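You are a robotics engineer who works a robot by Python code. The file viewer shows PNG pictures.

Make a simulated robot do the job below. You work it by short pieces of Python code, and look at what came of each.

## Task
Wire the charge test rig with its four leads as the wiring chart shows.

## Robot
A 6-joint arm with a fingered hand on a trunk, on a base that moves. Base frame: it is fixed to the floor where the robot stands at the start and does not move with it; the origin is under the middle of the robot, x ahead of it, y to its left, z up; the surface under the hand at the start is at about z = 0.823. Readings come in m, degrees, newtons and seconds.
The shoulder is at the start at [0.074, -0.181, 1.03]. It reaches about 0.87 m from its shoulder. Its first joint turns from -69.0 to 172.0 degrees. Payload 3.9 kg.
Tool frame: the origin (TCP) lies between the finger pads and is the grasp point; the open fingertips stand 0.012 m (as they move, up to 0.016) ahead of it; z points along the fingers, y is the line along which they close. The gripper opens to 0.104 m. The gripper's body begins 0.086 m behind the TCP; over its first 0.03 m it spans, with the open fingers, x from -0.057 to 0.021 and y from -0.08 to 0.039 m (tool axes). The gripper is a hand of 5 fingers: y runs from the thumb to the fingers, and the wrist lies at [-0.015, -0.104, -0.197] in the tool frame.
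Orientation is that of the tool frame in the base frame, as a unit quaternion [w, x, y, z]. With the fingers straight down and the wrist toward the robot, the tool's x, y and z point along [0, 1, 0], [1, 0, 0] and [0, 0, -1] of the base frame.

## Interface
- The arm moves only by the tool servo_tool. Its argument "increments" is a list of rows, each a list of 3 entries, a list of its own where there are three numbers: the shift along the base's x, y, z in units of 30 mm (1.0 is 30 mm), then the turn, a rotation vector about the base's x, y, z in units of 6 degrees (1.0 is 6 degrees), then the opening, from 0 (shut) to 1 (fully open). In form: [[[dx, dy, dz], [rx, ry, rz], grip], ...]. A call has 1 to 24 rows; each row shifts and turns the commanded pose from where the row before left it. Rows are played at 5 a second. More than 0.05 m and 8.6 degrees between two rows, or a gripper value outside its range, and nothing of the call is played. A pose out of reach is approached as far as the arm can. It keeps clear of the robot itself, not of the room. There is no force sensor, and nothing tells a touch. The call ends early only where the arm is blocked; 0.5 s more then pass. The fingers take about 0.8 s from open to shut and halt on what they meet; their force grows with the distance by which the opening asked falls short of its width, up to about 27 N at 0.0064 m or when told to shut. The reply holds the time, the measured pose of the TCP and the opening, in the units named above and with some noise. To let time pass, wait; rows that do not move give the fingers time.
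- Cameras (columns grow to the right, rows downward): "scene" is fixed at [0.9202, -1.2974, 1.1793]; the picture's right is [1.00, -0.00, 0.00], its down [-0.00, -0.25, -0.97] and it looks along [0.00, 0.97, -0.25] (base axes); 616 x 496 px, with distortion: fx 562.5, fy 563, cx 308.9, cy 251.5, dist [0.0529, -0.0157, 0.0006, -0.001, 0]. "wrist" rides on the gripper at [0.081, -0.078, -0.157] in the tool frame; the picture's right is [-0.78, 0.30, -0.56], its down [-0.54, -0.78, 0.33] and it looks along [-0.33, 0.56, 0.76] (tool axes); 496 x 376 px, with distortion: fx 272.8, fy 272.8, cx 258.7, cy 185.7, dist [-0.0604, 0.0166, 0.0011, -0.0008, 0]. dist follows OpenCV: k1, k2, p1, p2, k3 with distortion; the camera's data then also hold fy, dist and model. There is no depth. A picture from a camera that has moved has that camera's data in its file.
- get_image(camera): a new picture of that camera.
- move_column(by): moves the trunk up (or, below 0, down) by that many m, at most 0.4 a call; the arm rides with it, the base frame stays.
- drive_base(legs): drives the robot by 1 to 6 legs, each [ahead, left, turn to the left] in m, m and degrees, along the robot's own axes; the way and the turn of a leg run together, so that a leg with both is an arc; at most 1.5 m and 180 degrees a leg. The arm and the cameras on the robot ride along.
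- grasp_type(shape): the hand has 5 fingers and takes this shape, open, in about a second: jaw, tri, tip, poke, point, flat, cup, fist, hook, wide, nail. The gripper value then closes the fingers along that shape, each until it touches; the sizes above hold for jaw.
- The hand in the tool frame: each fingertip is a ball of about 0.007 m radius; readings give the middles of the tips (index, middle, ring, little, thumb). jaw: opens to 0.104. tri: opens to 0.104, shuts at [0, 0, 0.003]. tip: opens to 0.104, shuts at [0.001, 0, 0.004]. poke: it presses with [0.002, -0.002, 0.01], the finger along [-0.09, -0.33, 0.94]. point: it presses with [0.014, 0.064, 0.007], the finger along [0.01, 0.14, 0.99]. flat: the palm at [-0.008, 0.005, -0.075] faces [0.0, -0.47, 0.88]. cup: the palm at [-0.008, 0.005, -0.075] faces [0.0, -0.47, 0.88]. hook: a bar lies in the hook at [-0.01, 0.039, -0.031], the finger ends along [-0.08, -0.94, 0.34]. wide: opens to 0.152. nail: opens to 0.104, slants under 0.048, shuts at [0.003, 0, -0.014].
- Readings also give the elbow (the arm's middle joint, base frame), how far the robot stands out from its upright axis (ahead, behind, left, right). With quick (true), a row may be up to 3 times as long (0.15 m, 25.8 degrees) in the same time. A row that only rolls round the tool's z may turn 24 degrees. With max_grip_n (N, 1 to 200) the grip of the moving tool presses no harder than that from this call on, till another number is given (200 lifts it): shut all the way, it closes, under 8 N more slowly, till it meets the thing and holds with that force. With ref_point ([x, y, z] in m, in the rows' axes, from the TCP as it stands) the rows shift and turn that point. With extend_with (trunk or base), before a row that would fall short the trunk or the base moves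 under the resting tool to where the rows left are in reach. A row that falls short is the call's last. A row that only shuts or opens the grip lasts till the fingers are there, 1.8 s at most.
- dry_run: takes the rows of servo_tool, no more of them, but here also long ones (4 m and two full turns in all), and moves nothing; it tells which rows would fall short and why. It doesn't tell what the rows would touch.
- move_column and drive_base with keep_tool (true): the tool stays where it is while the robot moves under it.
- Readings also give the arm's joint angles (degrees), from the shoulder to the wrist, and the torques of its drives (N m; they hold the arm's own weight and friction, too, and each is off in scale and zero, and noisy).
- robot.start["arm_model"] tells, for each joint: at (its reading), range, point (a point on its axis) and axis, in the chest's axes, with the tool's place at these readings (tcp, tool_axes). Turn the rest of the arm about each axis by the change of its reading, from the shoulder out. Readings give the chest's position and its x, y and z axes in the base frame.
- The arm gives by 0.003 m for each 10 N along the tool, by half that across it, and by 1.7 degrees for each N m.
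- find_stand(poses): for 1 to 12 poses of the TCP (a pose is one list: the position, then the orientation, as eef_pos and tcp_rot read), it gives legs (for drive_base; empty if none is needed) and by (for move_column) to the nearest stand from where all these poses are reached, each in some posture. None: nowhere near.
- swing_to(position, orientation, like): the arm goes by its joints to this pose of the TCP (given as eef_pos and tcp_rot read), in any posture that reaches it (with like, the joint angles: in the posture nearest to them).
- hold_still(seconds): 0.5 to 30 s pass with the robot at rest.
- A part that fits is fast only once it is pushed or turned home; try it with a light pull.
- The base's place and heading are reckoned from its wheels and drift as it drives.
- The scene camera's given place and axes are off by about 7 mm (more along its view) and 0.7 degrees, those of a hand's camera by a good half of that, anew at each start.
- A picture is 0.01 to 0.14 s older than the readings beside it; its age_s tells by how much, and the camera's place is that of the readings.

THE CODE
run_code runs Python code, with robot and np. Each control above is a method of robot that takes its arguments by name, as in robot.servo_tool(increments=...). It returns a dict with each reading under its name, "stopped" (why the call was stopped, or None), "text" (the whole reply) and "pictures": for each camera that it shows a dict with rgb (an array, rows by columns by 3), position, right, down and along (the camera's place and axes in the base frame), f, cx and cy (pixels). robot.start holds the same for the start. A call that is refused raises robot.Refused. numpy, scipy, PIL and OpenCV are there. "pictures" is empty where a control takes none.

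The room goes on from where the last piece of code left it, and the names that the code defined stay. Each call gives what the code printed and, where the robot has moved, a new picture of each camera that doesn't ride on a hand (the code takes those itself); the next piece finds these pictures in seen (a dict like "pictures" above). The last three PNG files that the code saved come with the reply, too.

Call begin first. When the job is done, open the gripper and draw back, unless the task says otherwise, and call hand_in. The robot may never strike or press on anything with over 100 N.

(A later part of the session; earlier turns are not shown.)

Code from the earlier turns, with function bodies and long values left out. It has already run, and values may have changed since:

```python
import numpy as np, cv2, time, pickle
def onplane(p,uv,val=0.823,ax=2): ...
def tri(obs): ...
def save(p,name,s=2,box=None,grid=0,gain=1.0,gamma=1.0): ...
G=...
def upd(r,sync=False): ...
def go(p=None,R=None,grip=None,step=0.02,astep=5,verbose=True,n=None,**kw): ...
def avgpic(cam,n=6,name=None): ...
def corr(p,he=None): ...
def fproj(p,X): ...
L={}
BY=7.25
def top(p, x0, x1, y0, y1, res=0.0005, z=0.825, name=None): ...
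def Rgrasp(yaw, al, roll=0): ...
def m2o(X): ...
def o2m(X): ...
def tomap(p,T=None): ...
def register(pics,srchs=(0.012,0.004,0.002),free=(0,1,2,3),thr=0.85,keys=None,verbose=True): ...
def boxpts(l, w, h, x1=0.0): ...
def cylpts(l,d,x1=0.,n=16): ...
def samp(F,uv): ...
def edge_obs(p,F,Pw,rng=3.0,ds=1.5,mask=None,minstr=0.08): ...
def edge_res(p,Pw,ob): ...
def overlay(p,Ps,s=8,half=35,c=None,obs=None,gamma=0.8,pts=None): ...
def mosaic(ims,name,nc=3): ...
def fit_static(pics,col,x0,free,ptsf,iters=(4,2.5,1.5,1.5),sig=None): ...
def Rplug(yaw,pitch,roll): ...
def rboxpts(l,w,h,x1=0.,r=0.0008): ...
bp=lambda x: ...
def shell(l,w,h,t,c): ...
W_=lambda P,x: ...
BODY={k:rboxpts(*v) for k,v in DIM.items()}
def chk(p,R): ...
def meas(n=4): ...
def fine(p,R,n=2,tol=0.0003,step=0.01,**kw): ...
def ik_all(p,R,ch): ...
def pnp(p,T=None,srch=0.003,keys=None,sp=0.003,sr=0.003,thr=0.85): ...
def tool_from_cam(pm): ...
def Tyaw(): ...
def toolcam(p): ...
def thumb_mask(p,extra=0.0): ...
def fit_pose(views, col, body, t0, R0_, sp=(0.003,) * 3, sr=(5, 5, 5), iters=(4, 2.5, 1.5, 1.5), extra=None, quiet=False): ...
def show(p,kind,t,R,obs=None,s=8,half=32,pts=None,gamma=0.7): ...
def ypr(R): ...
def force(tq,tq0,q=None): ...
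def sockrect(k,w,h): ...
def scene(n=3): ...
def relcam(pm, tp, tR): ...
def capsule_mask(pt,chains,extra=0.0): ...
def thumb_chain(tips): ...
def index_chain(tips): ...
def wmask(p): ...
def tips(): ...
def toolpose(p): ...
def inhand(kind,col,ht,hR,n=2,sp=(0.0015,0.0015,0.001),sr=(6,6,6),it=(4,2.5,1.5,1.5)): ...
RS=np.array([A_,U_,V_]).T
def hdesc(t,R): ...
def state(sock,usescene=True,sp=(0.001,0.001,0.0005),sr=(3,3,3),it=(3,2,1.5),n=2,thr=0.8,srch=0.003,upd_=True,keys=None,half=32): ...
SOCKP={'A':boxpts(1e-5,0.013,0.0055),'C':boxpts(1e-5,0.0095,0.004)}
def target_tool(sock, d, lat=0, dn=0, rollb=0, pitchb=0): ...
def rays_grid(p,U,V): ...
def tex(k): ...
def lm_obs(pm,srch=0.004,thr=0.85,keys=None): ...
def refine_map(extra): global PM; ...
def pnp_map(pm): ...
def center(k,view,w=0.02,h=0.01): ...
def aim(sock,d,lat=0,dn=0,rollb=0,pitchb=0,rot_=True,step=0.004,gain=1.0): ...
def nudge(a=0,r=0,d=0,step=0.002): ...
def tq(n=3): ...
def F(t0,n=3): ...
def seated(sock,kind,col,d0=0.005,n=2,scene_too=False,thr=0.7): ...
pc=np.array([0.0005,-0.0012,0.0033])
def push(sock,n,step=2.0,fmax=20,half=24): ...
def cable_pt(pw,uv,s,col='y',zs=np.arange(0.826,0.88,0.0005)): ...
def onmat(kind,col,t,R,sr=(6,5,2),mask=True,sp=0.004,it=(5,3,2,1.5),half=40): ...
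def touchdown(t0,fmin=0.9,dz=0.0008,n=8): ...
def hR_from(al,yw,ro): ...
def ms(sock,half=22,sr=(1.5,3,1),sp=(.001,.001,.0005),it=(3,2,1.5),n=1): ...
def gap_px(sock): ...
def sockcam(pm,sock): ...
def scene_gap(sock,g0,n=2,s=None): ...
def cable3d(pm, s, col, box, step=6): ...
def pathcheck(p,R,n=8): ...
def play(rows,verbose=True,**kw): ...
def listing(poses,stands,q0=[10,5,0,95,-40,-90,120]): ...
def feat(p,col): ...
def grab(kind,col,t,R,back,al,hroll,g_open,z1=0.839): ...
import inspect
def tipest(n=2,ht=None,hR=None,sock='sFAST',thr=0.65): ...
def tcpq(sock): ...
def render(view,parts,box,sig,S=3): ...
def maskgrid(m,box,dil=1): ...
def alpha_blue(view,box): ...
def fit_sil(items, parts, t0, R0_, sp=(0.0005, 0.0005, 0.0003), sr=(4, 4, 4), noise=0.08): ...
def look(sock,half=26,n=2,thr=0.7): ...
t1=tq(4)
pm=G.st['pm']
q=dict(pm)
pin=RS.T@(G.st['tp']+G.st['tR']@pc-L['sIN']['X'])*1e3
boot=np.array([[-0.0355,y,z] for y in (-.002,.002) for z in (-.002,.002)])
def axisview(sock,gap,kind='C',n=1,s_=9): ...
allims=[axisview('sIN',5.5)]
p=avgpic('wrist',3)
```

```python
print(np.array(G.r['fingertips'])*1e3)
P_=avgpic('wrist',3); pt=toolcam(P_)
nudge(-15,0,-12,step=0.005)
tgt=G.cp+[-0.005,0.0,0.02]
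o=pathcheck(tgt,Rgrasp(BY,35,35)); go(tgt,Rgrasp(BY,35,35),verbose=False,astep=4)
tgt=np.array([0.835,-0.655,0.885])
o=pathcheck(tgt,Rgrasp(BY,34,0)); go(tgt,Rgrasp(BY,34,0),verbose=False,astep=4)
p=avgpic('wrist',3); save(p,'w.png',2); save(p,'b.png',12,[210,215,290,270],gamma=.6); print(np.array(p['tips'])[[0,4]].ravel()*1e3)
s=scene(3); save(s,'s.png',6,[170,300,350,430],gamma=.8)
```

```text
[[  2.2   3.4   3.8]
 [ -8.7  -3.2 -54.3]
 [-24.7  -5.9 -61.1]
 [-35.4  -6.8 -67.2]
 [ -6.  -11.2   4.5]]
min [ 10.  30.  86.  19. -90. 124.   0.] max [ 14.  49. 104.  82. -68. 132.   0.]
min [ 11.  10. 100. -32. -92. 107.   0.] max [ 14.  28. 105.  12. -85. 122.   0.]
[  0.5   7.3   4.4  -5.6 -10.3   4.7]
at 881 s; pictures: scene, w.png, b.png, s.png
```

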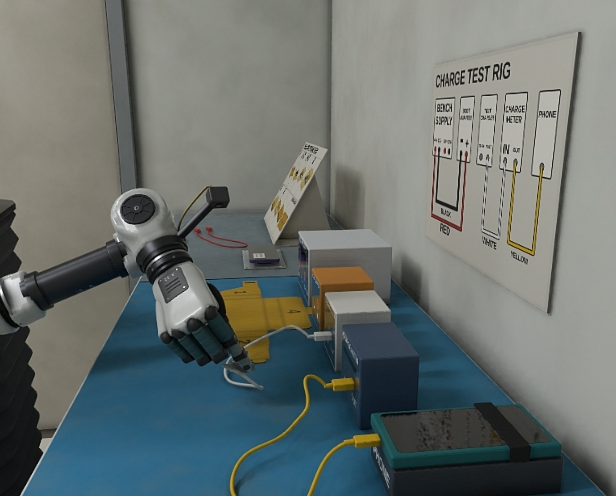

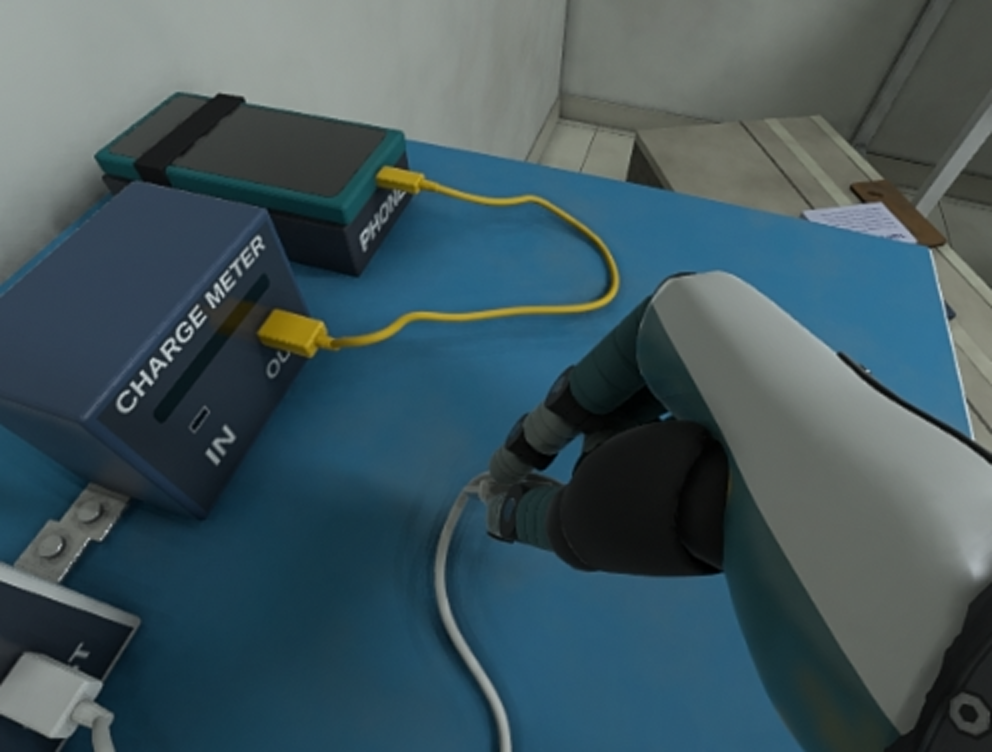

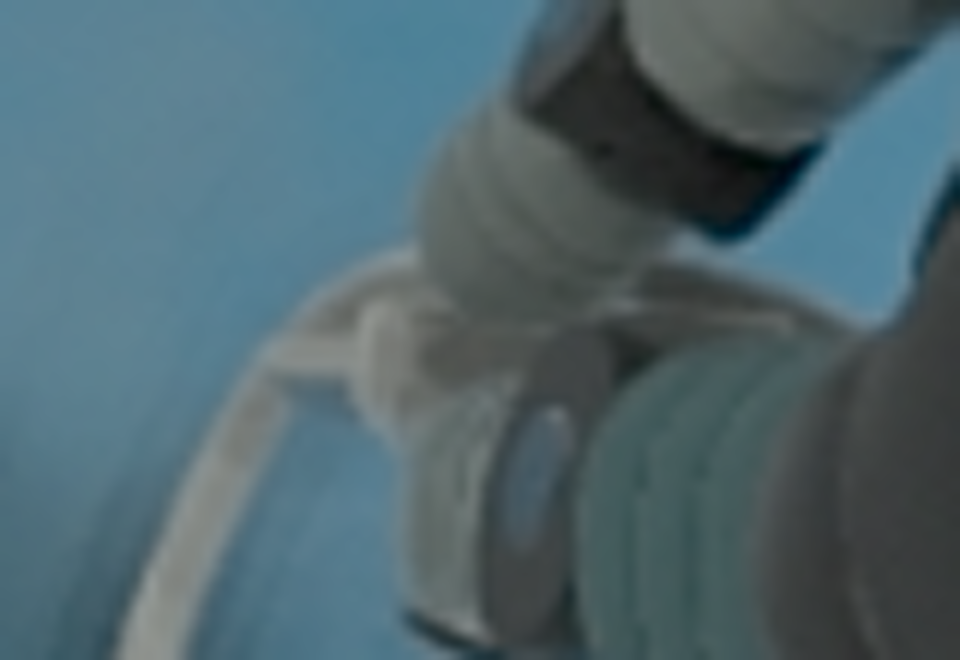

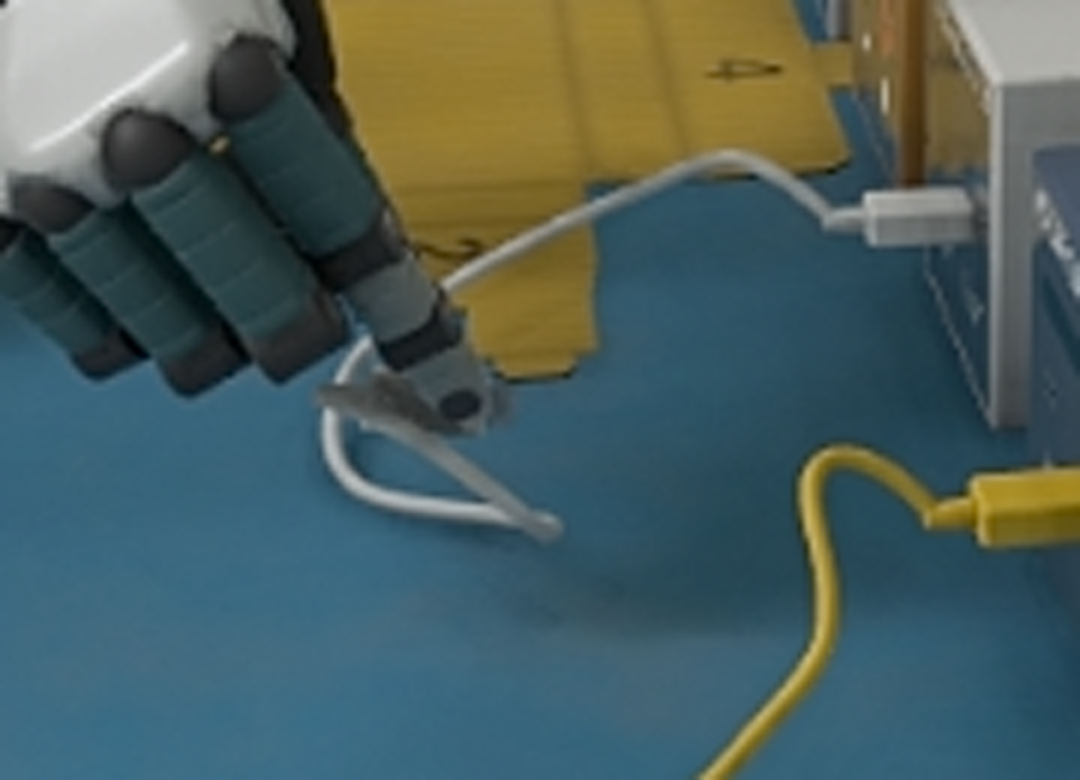

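```python
o=pathcheck([0.73,-0.66,0.90],G.cR)
go([0.79,-0.665,0.91],step=0.01,verbose=False); go([0.735,-0.675,0.90],step=0.008,verbose=False)
s=scene(2); save(s,'s.png',4,[110,290,350,450],gamma=.8)
p=avgpic('wrist',2); save(p,'w.png',2); print(np.array(p['tips'])[[0,4]].ravel()*1e3, G.r['joint angles'])
```

```text
min [ -5.   9. 103. -34. -91. 106.   0.] max [  9.  10. 122. -32. -86. 107.   0.]
[ 2.3  0.8  2.6 -3.1 -8.6  4. ] [-5.6, 13.3, 0.0, 122.3, -30.5, -91.8, 107.5]
at 886 s; pictures: scene, s.png, w.png
```

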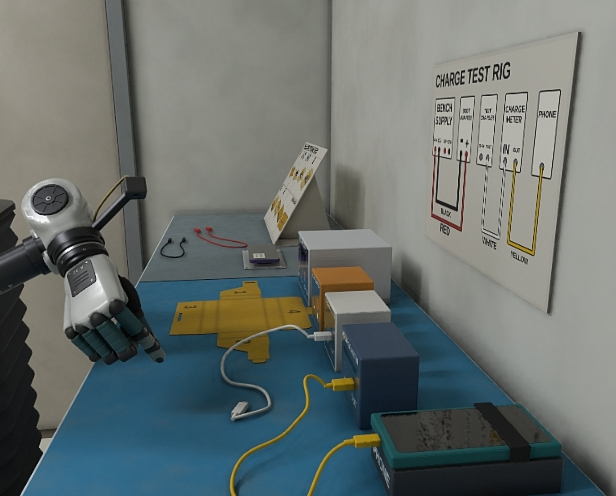

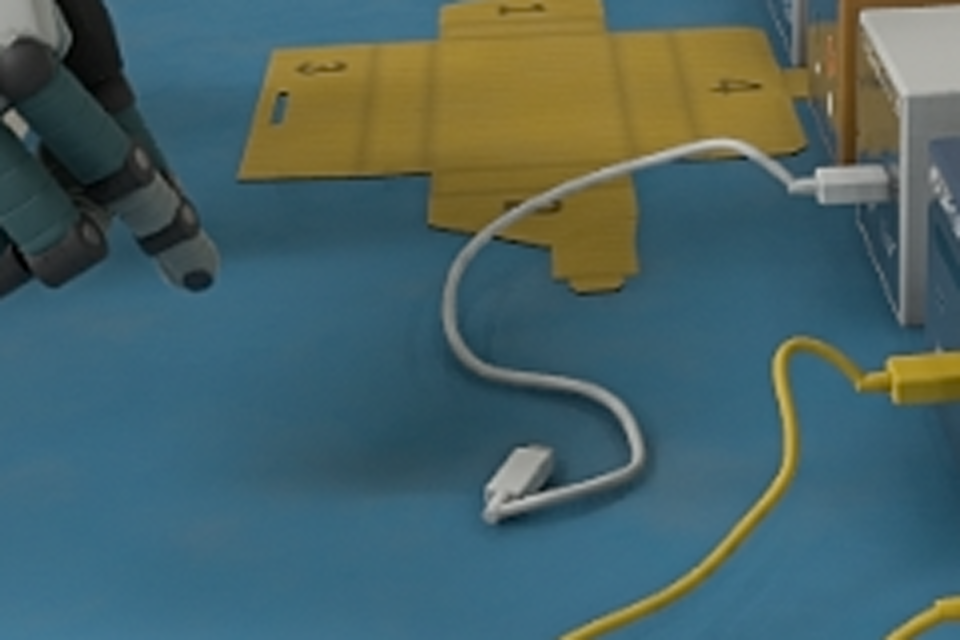

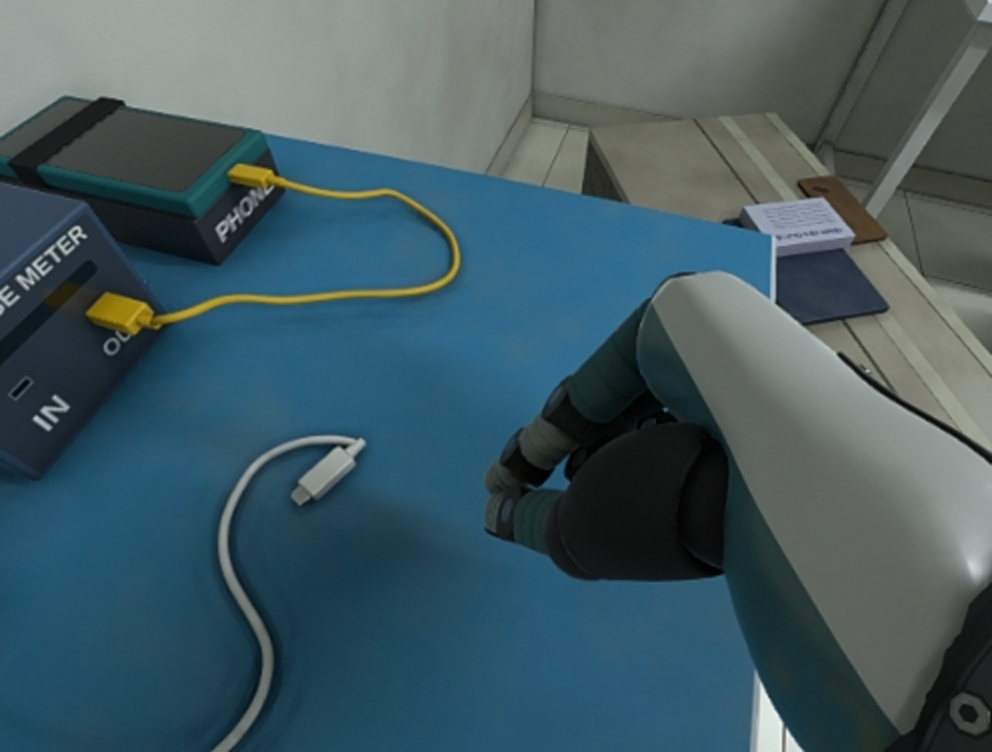

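```python
go(G.cp,grip=0.25,verbose=False)
p=avgpic('wrist',3); register([p],srchs=(0.005,0.003),thr=0.8); pm=tomap(corr(p)); s=scene(4)
top(pm,0.76,0.96,-0.78,-0.54,0.00025,0.828,'t.png')
save(s,'s.png',16,[222,385,278,428],gamma=.8); save(p,'w.png',12,[120,205,195,262],gamma=.7)
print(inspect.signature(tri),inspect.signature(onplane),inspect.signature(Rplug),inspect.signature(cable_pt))
```

```text
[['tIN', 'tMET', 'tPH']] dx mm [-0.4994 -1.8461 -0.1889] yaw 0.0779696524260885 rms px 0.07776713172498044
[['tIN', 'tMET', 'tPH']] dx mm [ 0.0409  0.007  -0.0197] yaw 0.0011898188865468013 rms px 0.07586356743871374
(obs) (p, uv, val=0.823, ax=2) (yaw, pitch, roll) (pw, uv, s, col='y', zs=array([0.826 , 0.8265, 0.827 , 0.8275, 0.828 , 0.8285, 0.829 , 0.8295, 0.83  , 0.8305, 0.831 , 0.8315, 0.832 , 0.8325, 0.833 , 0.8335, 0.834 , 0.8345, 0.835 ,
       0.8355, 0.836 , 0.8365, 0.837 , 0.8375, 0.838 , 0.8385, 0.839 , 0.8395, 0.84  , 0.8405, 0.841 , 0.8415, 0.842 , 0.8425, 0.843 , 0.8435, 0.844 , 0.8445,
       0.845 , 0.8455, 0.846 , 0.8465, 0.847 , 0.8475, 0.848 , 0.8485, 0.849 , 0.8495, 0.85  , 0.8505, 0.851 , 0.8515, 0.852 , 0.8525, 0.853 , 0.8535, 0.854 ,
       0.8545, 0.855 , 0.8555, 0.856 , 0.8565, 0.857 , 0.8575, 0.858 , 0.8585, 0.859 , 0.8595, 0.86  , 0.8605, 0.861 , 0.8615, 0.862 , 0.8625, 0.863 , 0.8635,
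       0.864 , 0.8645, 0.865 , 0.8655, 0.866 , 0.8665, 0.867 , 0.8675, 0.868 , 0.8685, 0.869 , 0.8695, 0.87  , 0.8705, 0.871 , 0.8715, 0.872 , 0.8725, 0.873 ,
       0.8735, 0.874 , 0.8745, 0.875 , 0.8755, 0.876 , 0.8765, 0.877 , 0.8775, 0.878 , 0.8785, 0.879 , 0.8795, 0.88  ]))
at 890 s; pictures: scene, t.png, s.png, w.png
```

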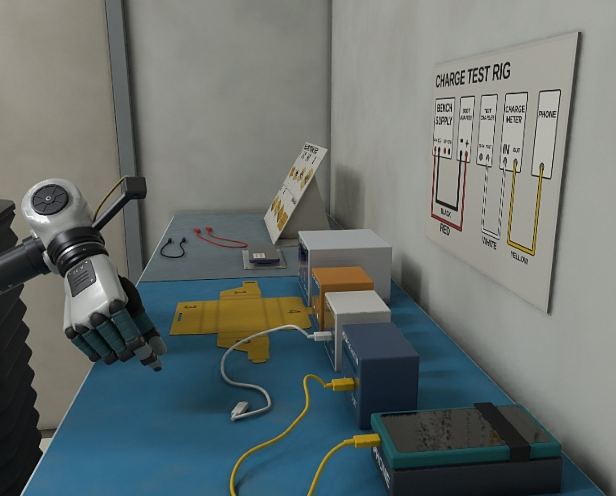

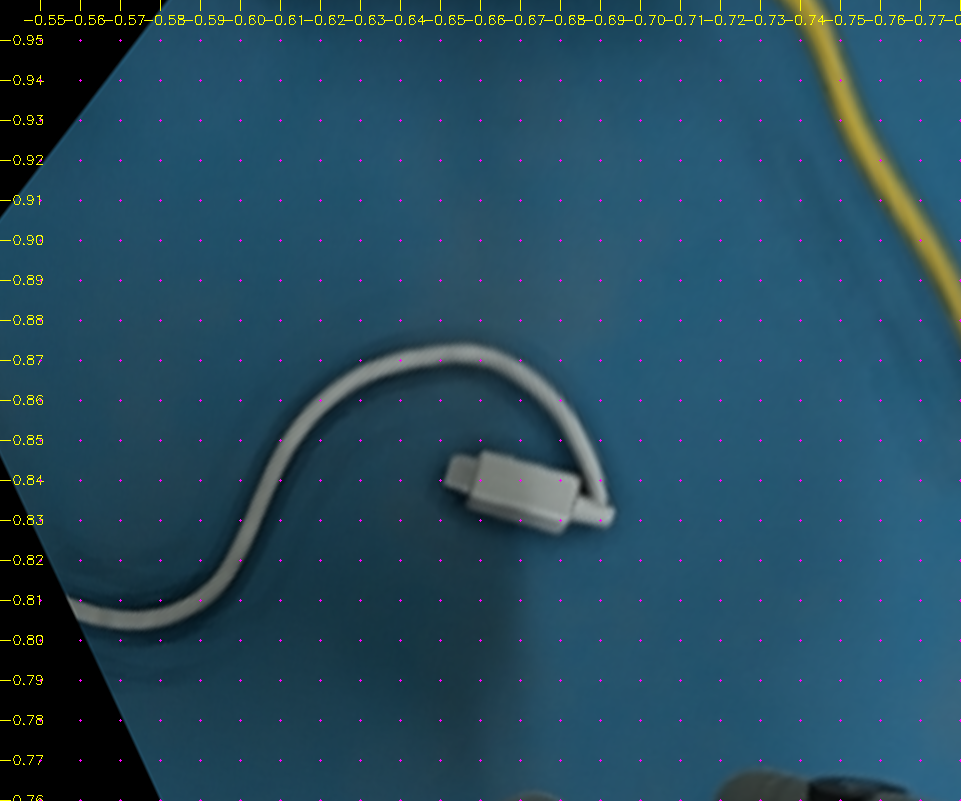

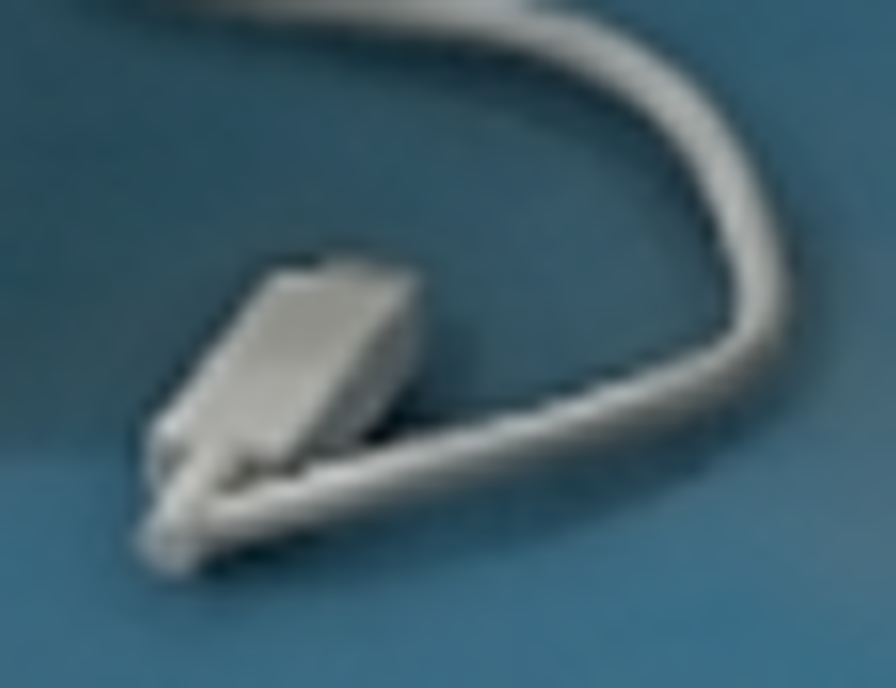

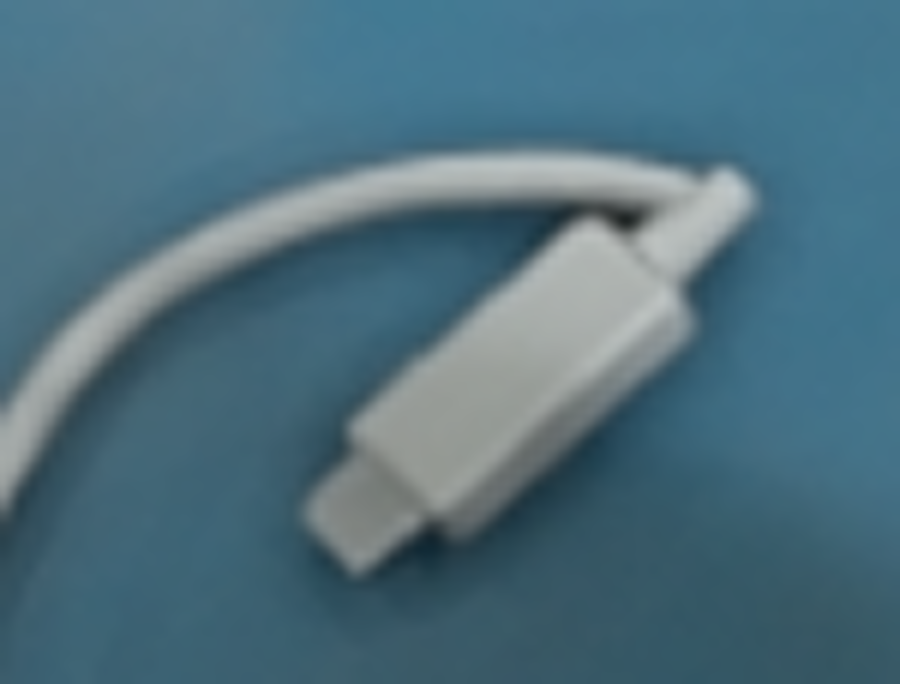

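```python
t,R,o=fit_pose([(pm,None),(s,None)],'w',BODY['C'],np.array([0.841,-0.659,0.8275]),Rplug(75,0,0),sp=(.004,.004,.001),sr=(8,8,8),iters=(5,3,2,1.5),quiet=True)
print(t,ypr(R)); tm,Rm=t,R
im0=[show(pm,'C',t,R,o[0]),show(s,'C',t,R,o[1])]
o=pathcheck([0.82,-0.67,0.90],Rgrasp(75,10,0))
go([0.82,-0.67,0.90],Rgrasp(75,10,0),verbose=False); print(G.r['joint angles'])
r=robot.grasp_type(shape='nail'); upd(r,True); print(r['text'][:300]); print([k for k in vars(G)])
ims=[]
for g in (0.45,0.3,0.2,0.11):
    go(G.cp,grip=g,verbose=False); m=meas(2); print(g,round(m['w'],4),np.round(m['tips'][[0,1,4]].ravel()*1e3,1))
    ims.append(save(avgpic('wrist',1),None,4,[200,180,320,300],gamma=.7))
mosaic(ims,'m.png',2); mosaic(im0,'a.png',2); save(scene(2),'s.png',6,[170,310,300,430],gamma=.8)
```

```text
[ 0.8411 -0.6592  0.8266] [73.8 -0.3 -4.1]
min [ -6.  18. 111. -24. -89.  48.   0.] max [  4.  41. 122.  24. -75. 102.   0.]
[4.1, 41.5, 0.0, 112.2, 23.6, -76.2, 48.8]
time_s: 893.8
eef_pos: [0.8201, -0.6701, 0.9008]
tcp_rot: [-0.054, 0.79, 0.606, 0.071]
grip_width: 0.0979
shape: nail
fingertips: [[0.0002, 0.0581, 0.0043], [-0.009, -0.0041, -0.0465], [-0.0248, -0.0073, -0.0547], [-0.0358, -0.0087, -0.0613], [0.0, -0.0583, 0.0022]]
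joint angles: [4.1, 41.4, 0.0, 11
['r', 'grip', 'cp', 'cR', 'pics', 'bad', 'he', 'T', 'm', 'hs', 'kind', 'col', 'ht', 'hR', 'st', 't0', 'ht0', 'hR0', 'bv', 'q']
0.45 0.0475 [  1.1  29.8 -14.1  -9.   -4.1 -46.5   0.8 -30.4 -13.5]
0.3 0.0312 [  2.   22.8 -13.6  -9.   -4.1 -46.5   2.  -23.6 -14.9]
0.2 0.0214 [  2.1  18.3 -14.1  -9.   -4.1 -46.5   1.9 -17.8 -15.4]
0.11 0.0109 [  2.1  13.  -13.3  -9.4  -3.4 -47.5   2.7 -14.4 -15.1]
at 903 s; pictures: scene, m.png, a.png, s.png
```

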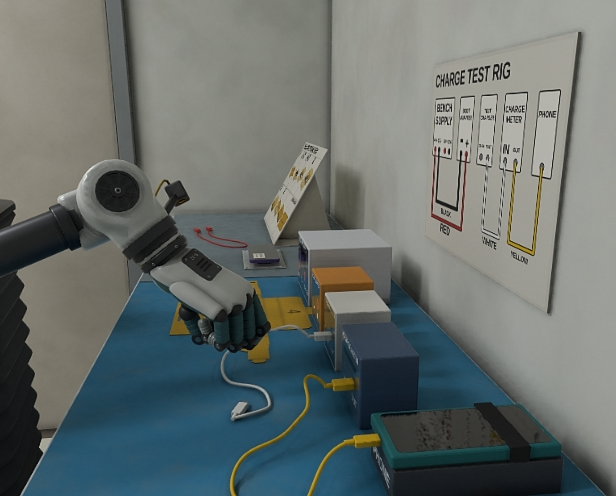

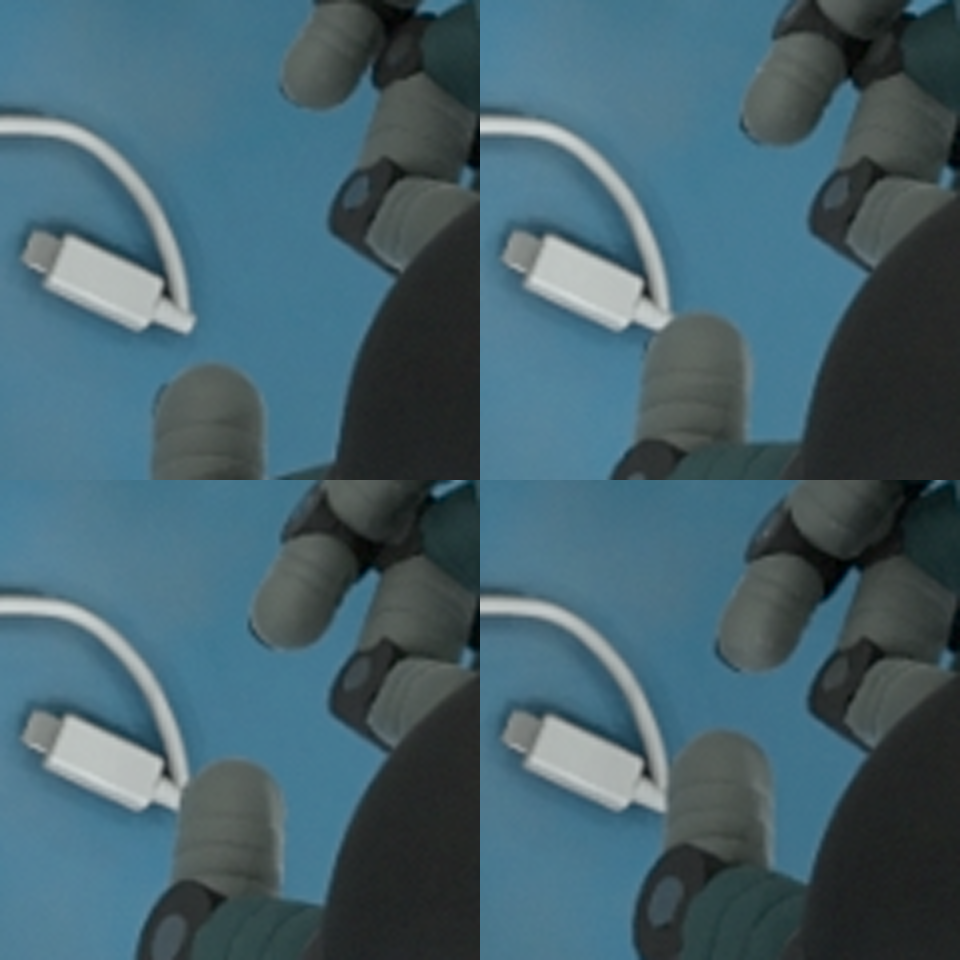

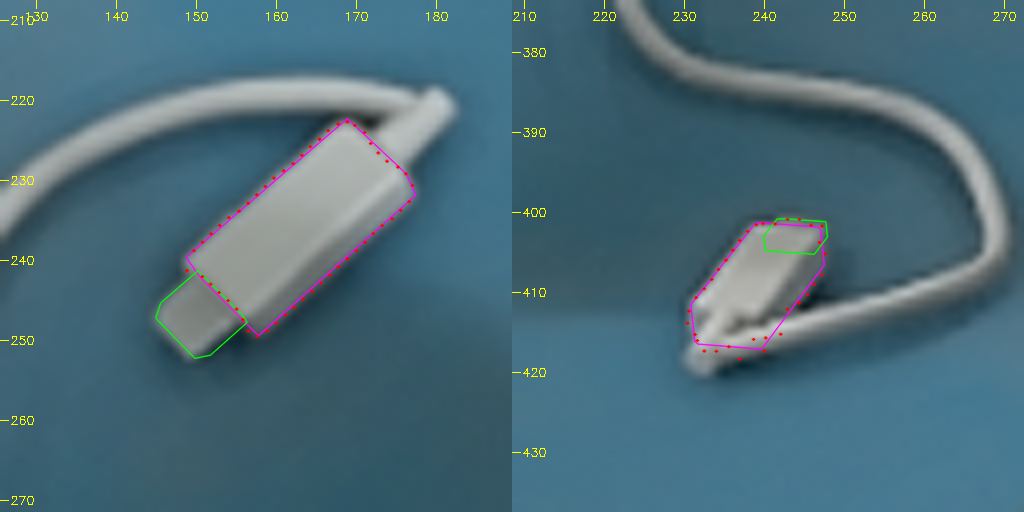

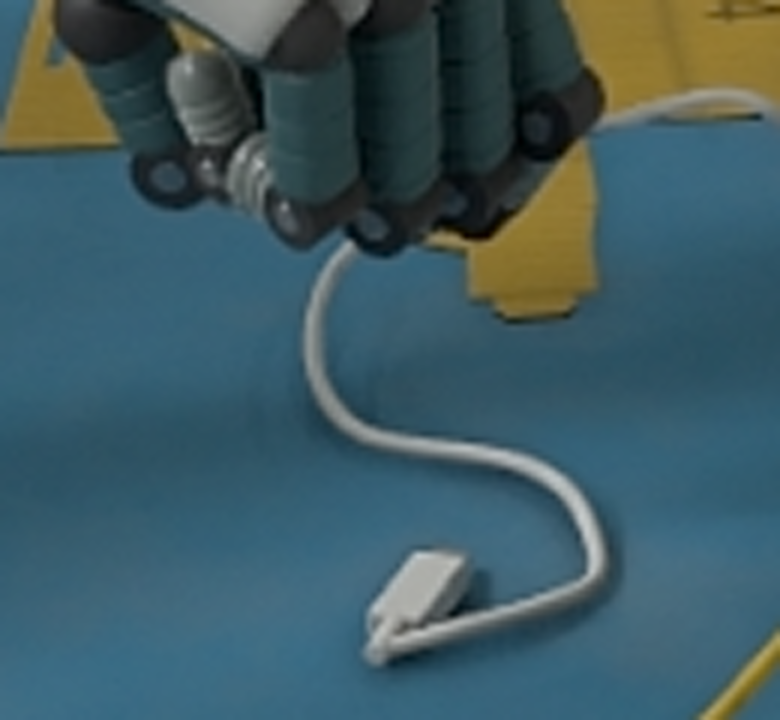

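```python
pcn=np.array([0.002,-0.0002,-0.0145])
def nmask(p,idx=True):
    pt=toolcam(p); T=np.array(p['tips']); ch=[[(T[4],0.0078),(T[4]+[0,-0.025,-0.016],0.0095)]]
    if idx: ch.append([(T[0],0.0072),(T[0]+[0.002,0.022,-0.018],0.0085)])
    return capsule_mask(pt,ch)
def onmat2(kind,col,t,R,P,mk,sr=(3,2,4),sp=0.003,it=(4,3,2,1.5),half=40,spz=.0003):
    p=avgpic('wrist',2); pc_=corr(p)
    t,R,o=fit_pose([(pc_,mk(p))],col,BODY[kind],t,R,sp=(sp,sp,spz),sr=sr,iters=it,quiet=True)
    tp,Rt=toolpose(p); G.ht=Rt.T@(t-tp); G.hR=Rt.T@R
    rel=G.hR.T@(P-G.ht); print('plug',t,ypr(R),'pinch rel plug mm',np.round(rel*1e3,1),'tcp z %.4f'%tp[2])
    return t,R,rel,show(pc_,kind,t,R,o[0],half=half,s=6)
t=m2o(tm); t[2]=0.8272; R=G.T[0]@Rplug(73.8,0,0); ya=ypr(R)[0]
Rh=Rgrasp(ya,15,0); tgt=t-0.015*R[:,0]+0.0015*R[:,1]+[0,0,0.028]-Rh@pcn
o=pathcheck(tgt,Rh); go(tgt,Rh,grip=0.17,verbose=False)
t,R,rel,im=onmat2('C','w',t,R,pcn,nmask); mosaic([im],'m.png',1)
p=avgpic('wrist',1); save(p,'w.png',2); save(scene(2),'s.png',6,[170,330,300,440],gamma=.8)
```

```text
min [  3.  37. 102.  24. -74.  46.   0.] max [  4.  41. 110.  24. -63.  48.   0.]
plug [ 0.8341 -0.6604  0.8273] [73.6  1.7  3. ] pinch rel plug mm [-16.1   1.3  27.3] tcp z 0.8406
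at 905 s; pictures: scene, m.png, w.png, s.png
```

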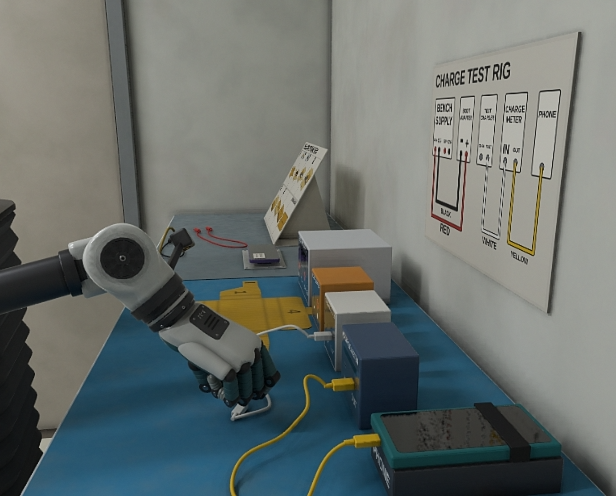

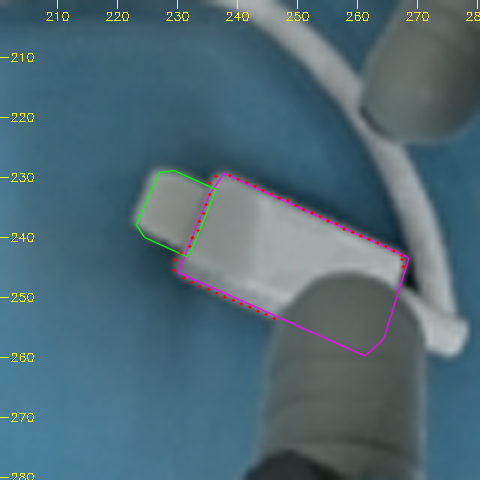

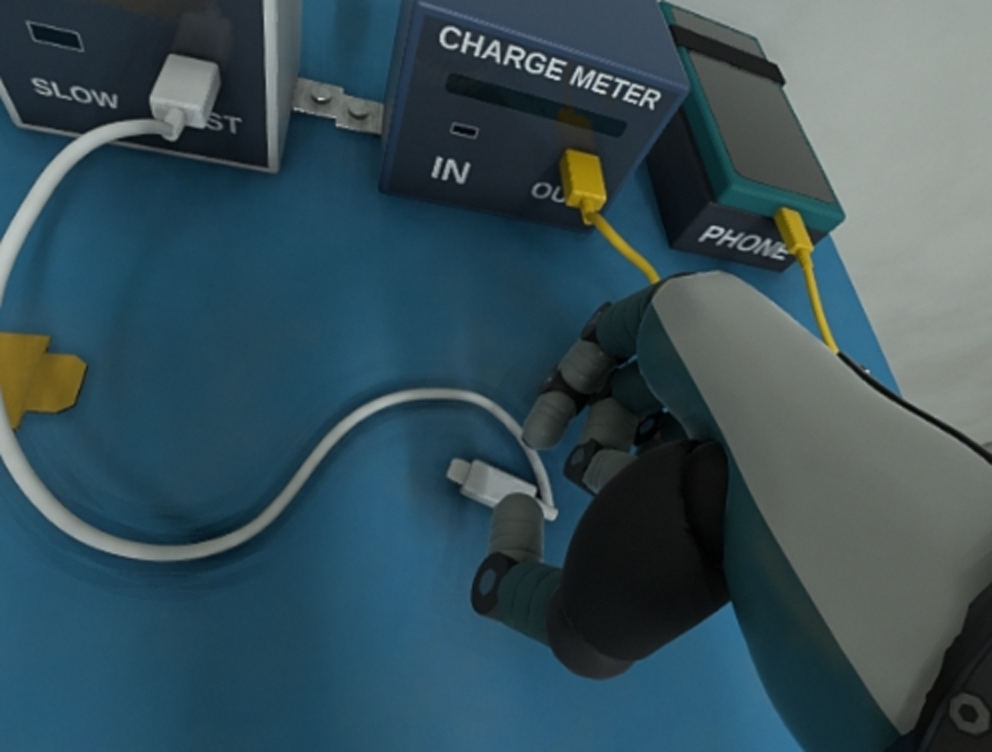

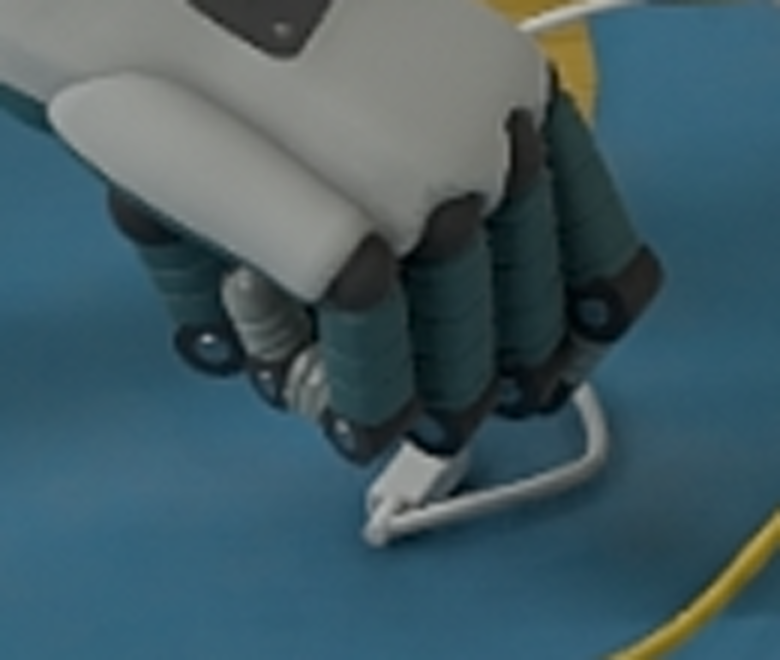

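```python
def seth(Pw,Rh,P): return Pw-Rh@P
Rh=Rgrasp(73.6,12,0); Rf=Rplug(73.6,0,0)
pw=t-0.0148*Rf[:,0]+0.0015*Rf[:,1]
go(seth(pw+[0,0,0.015],Rh,pcn),Rh,grip=0.16,step=0.005,verbose=False)
t,R,rel,im1=onmat2('C','w',t,Rf,pcn,nmask)
d=Rf@np.array([-0.0148-rel[0],0.0015-rel[1],0]); go(G.cp+d+[0,0,-0.007],step=0.003,verbose=False)
t0=tq(3); touchdown(t0,n=9)
t,R,rel,im2=onmat2('C','w',t,Rf,pcn,nmask); print(np.array(G.r['fingertips'])[[0,4]].ravel()*1e3)
mosaic([im1,im2],'m.png',2); save(scene(2),'s.png',6,[170,340,300,450],gamma=.8); save(avgpic('wrist',1),'w.png',6,[200,180,330,310],gamma=.7)
```

```text
plug [ 0.8348 -0.6596  0.8275] [73.   3.4  1.2] pinch rel plug mm [-17.8   1.6  15.7] tcp z 0.8297
z cmd 0.8199 read 0.8203 [ 0.1  0.1 -0. ]
z cmd 0.8191 read 0.8198 [ 0.1  0.2 -0. ]
z cmd 0.8183 read 0.8177 [ 0.2  0.  -0.1]
z cmd 0.8175 read 0.8184 [ 0.1  0.3 -0.3]
z cmd 0.8167 read 0.8175 [ 0.4 -0.  -0.5]
z cmd 0.8159 read 0.8162 [ 1.4  0.1 -0.2]
z cmd 0.8151 read 0.8168 [ 0.2  0.9 -2.3]
plug [ 0.8347 -0.6582  0.8279] [71.9  2.6  1.1] pinch rel plug mm [-15.2  -0.7   2.2] tcp z 0.8161
[  3.   15.  -13.7   1.6 -17.5 -15.2]
at 916 s; pictures: scene, m.png, s.png, w.png
```

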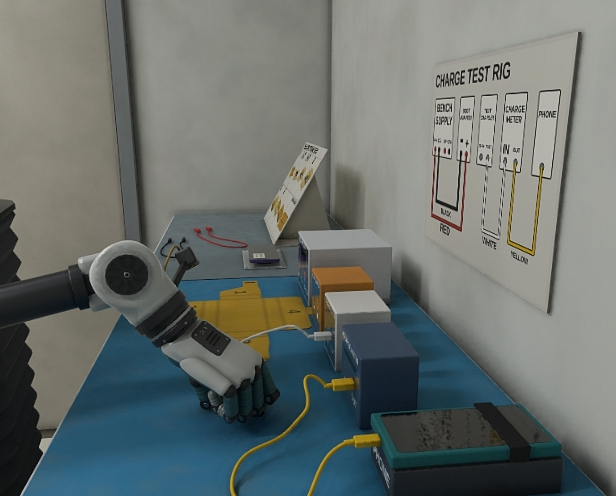

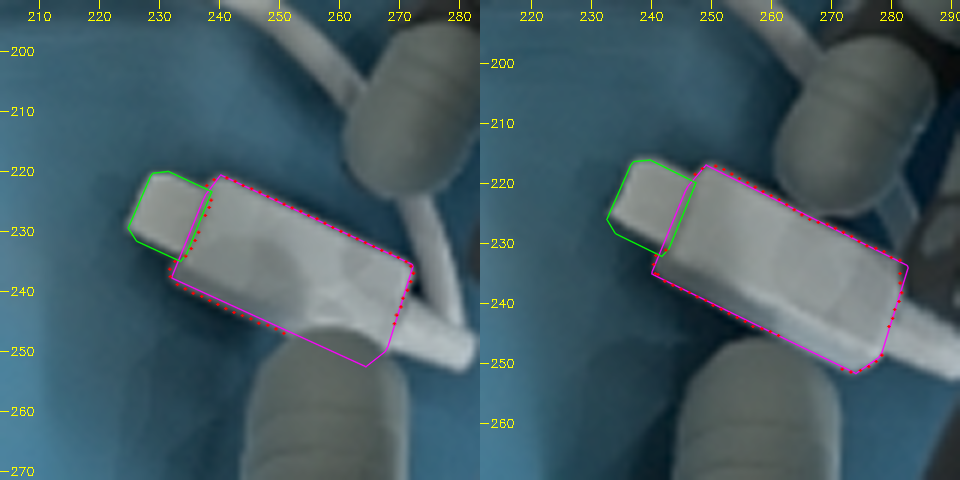

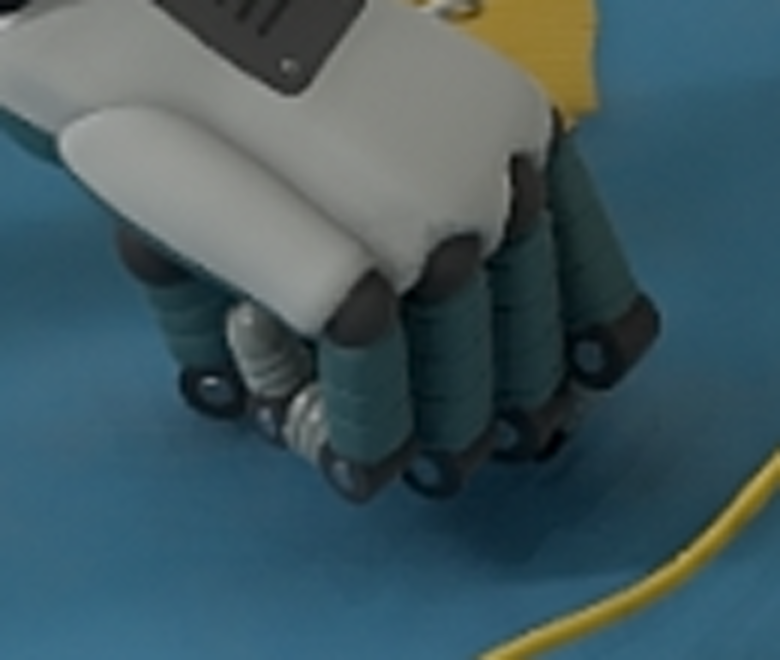

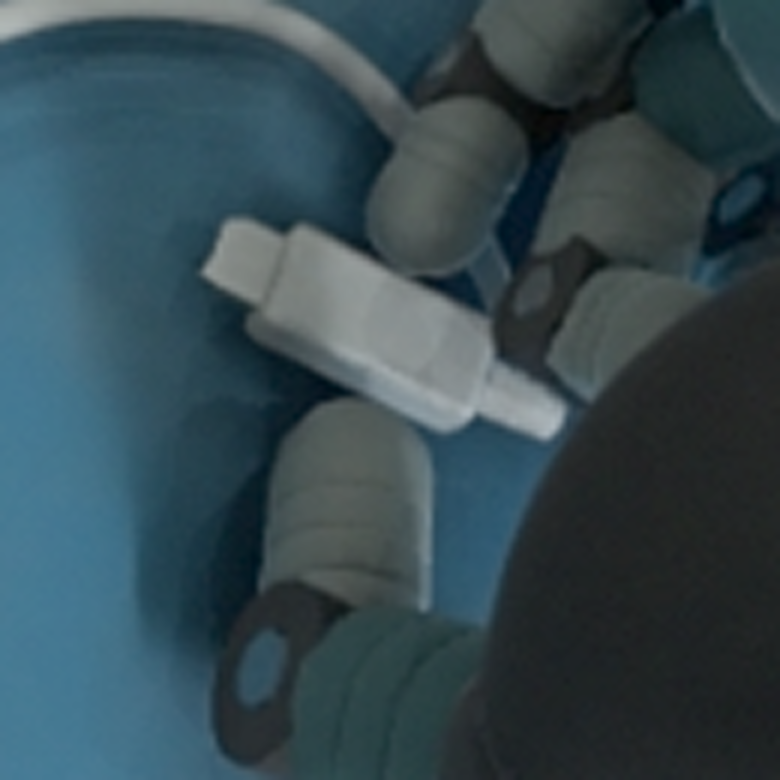

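```python
go(G.cp,grip=0.0,max_grip_n=5,verbose=False); upd(robot.hold_still(seconds=0.5))
p=avgpic('wrist',2); i1=save(p,None,8,[215,195,305,275],gamma=.7); print(np.array(p['tips'])[[0,4]].ravel()*1e3,G.r['grip_width'],F(t0,1))
go(G.cp+[0,0,0.012],step=0.004,verbose=False)
p=avgpic('wrist',2); i2=save(p,None,8,[215,195,305,275],gamma=.7); print(np.array(p['tips'])[[0,4]].ravel()*1e3,G.r['grip_width'])
mosaic([i1,i2],'m.png',2); save(scene(2),'s.png',6,[170,340,300,450],gamma=.8)
```

```text
[  3.3  12.2 -14.3   2.8 -12.2 -16.7] 0.0103 [ 2.5  1.8 -2.2]
[  3.3  10.5 -13.4   2.2 -12.1 -15.2] 0.0094
at 919 s; pictures: scene, m.png, s.png
```

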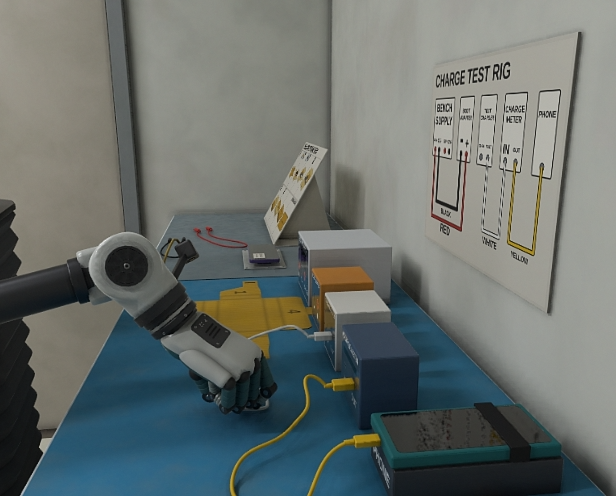

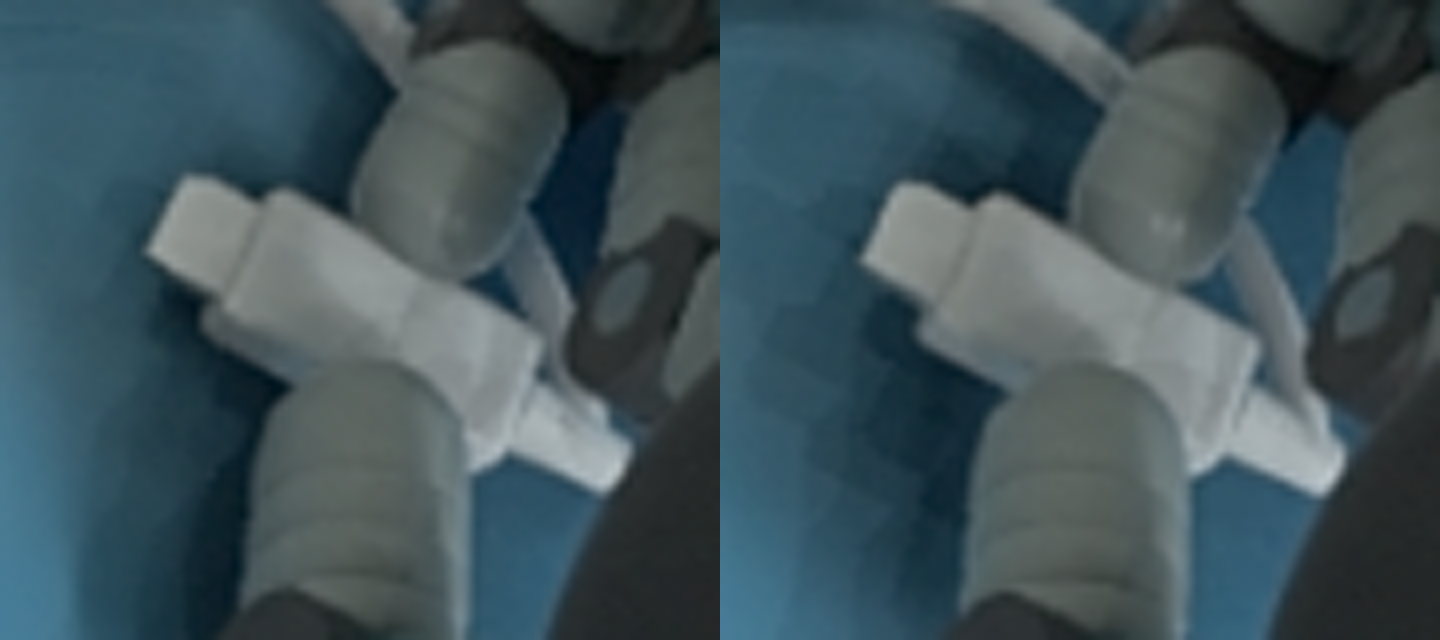

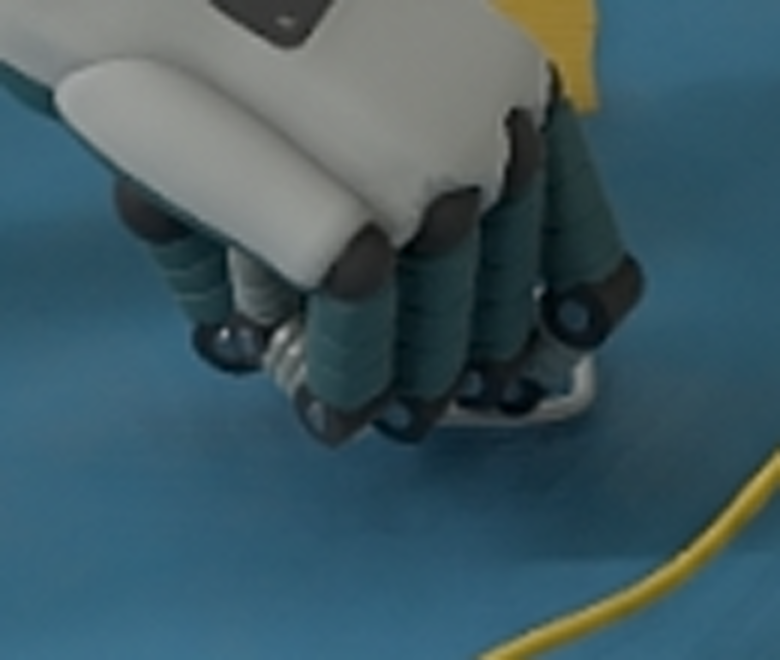

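```python
go(G.cp+[0,0,-0.007],step=0.004,verbose=False)
ims=[]
for N in (8,12,15):
    go(G.cp,grip=0.0,max_grip_n=N,verbose=False); m=meas(4)
    p=avgpic('wrist',1); ims.append(save(p,None,6,[215,195,305,275],gamma=.7)); print(N,np.round(m['tips'][[0,4]].ravel()*1e3,1),m['w'])
    if abs(m['tips'][4][0]-0.0025)>0.0025 or m['w']<0.006: break
mosaic(ims,'m.png',3)
```

```text
8 [  2.7  10.4 -12.9   2.2 -12.1 -15.2] 0.0078
12 [  3.1   9.5 -12.7   2.2 -12.1 -15.2] 0.0065
15 [  3.4   9.7 -12.6   2.4 -13.2 -15.5] 0.0064
at 927 s; pictures: scene, m.png
```

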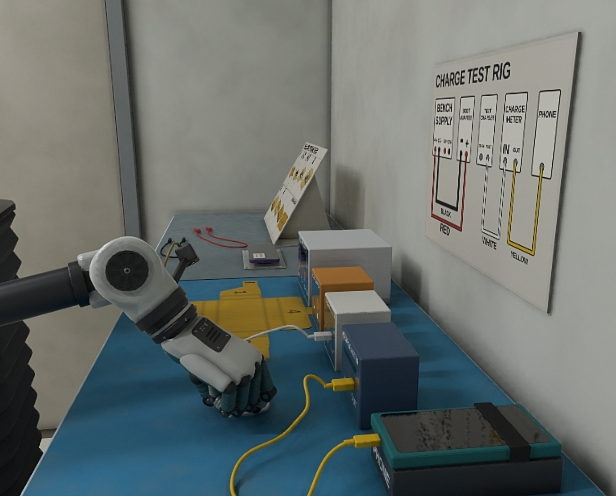

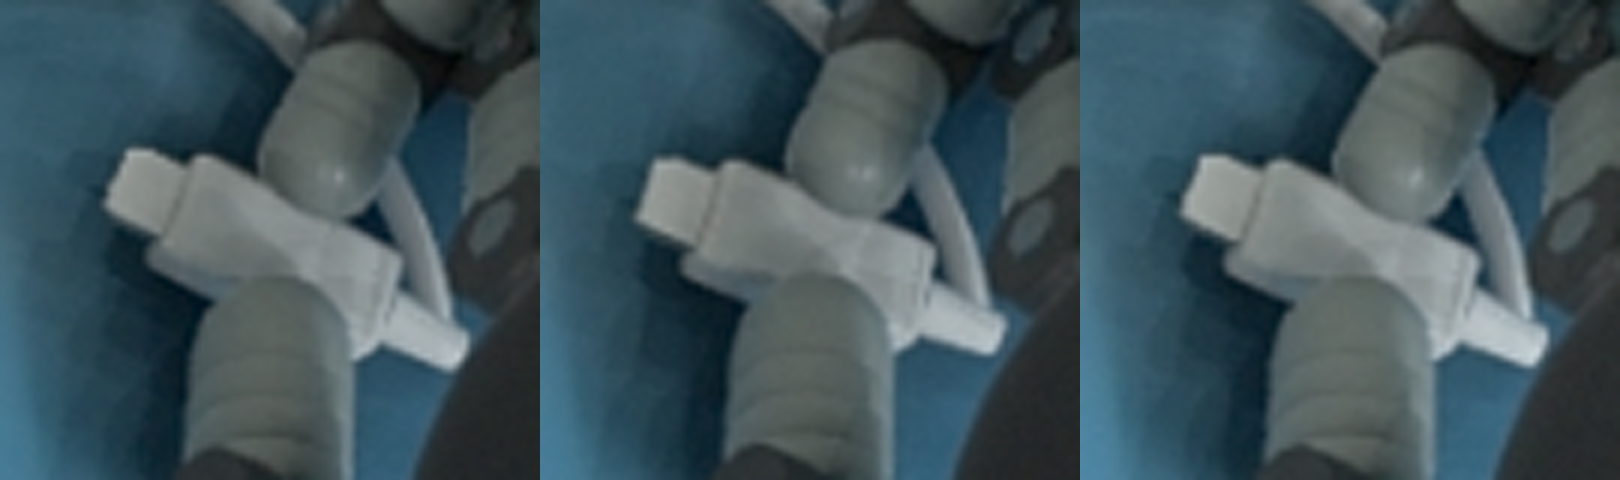

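```python
go(G.cp,grip=0.0,max_grip_n=12,verbose=False)
go(G.cp+[0,0,0.06],step=0.008,verbose=False)
tgt=np.array([0.85,-0.655,0.90]); Rh=Rgrasp(BY,14,0); o=pathcheck(tgt,Rh)
go(tgt,Rh,step=0.01,astep=4,verbose=False); print(G.r['joint angles'])
p=avgpic('wrist',3); print(np.array(p['tips'])[[0,4]].ravel()*1e3)
save(p,'w.png',2); save(p,'b.png',10,[215,195,305,275],gamma=.7); save(scene(3),'s.png',6,[200,290,370,420],gamma=.8)
```

```text
min [   7.   10.   87.  -29. -101.   54.    0.] max [ 27.  34. 107.  14. -77.  91.   0.]
[27.0, 10.4, 0.0, 87.8, -29.6, -102.2, 90.2]
[  3.4   9.7 -12.6   2.4 -13.2 -15.5]
at 935 s; pictures: scene, w.png, b.png, s.png
```

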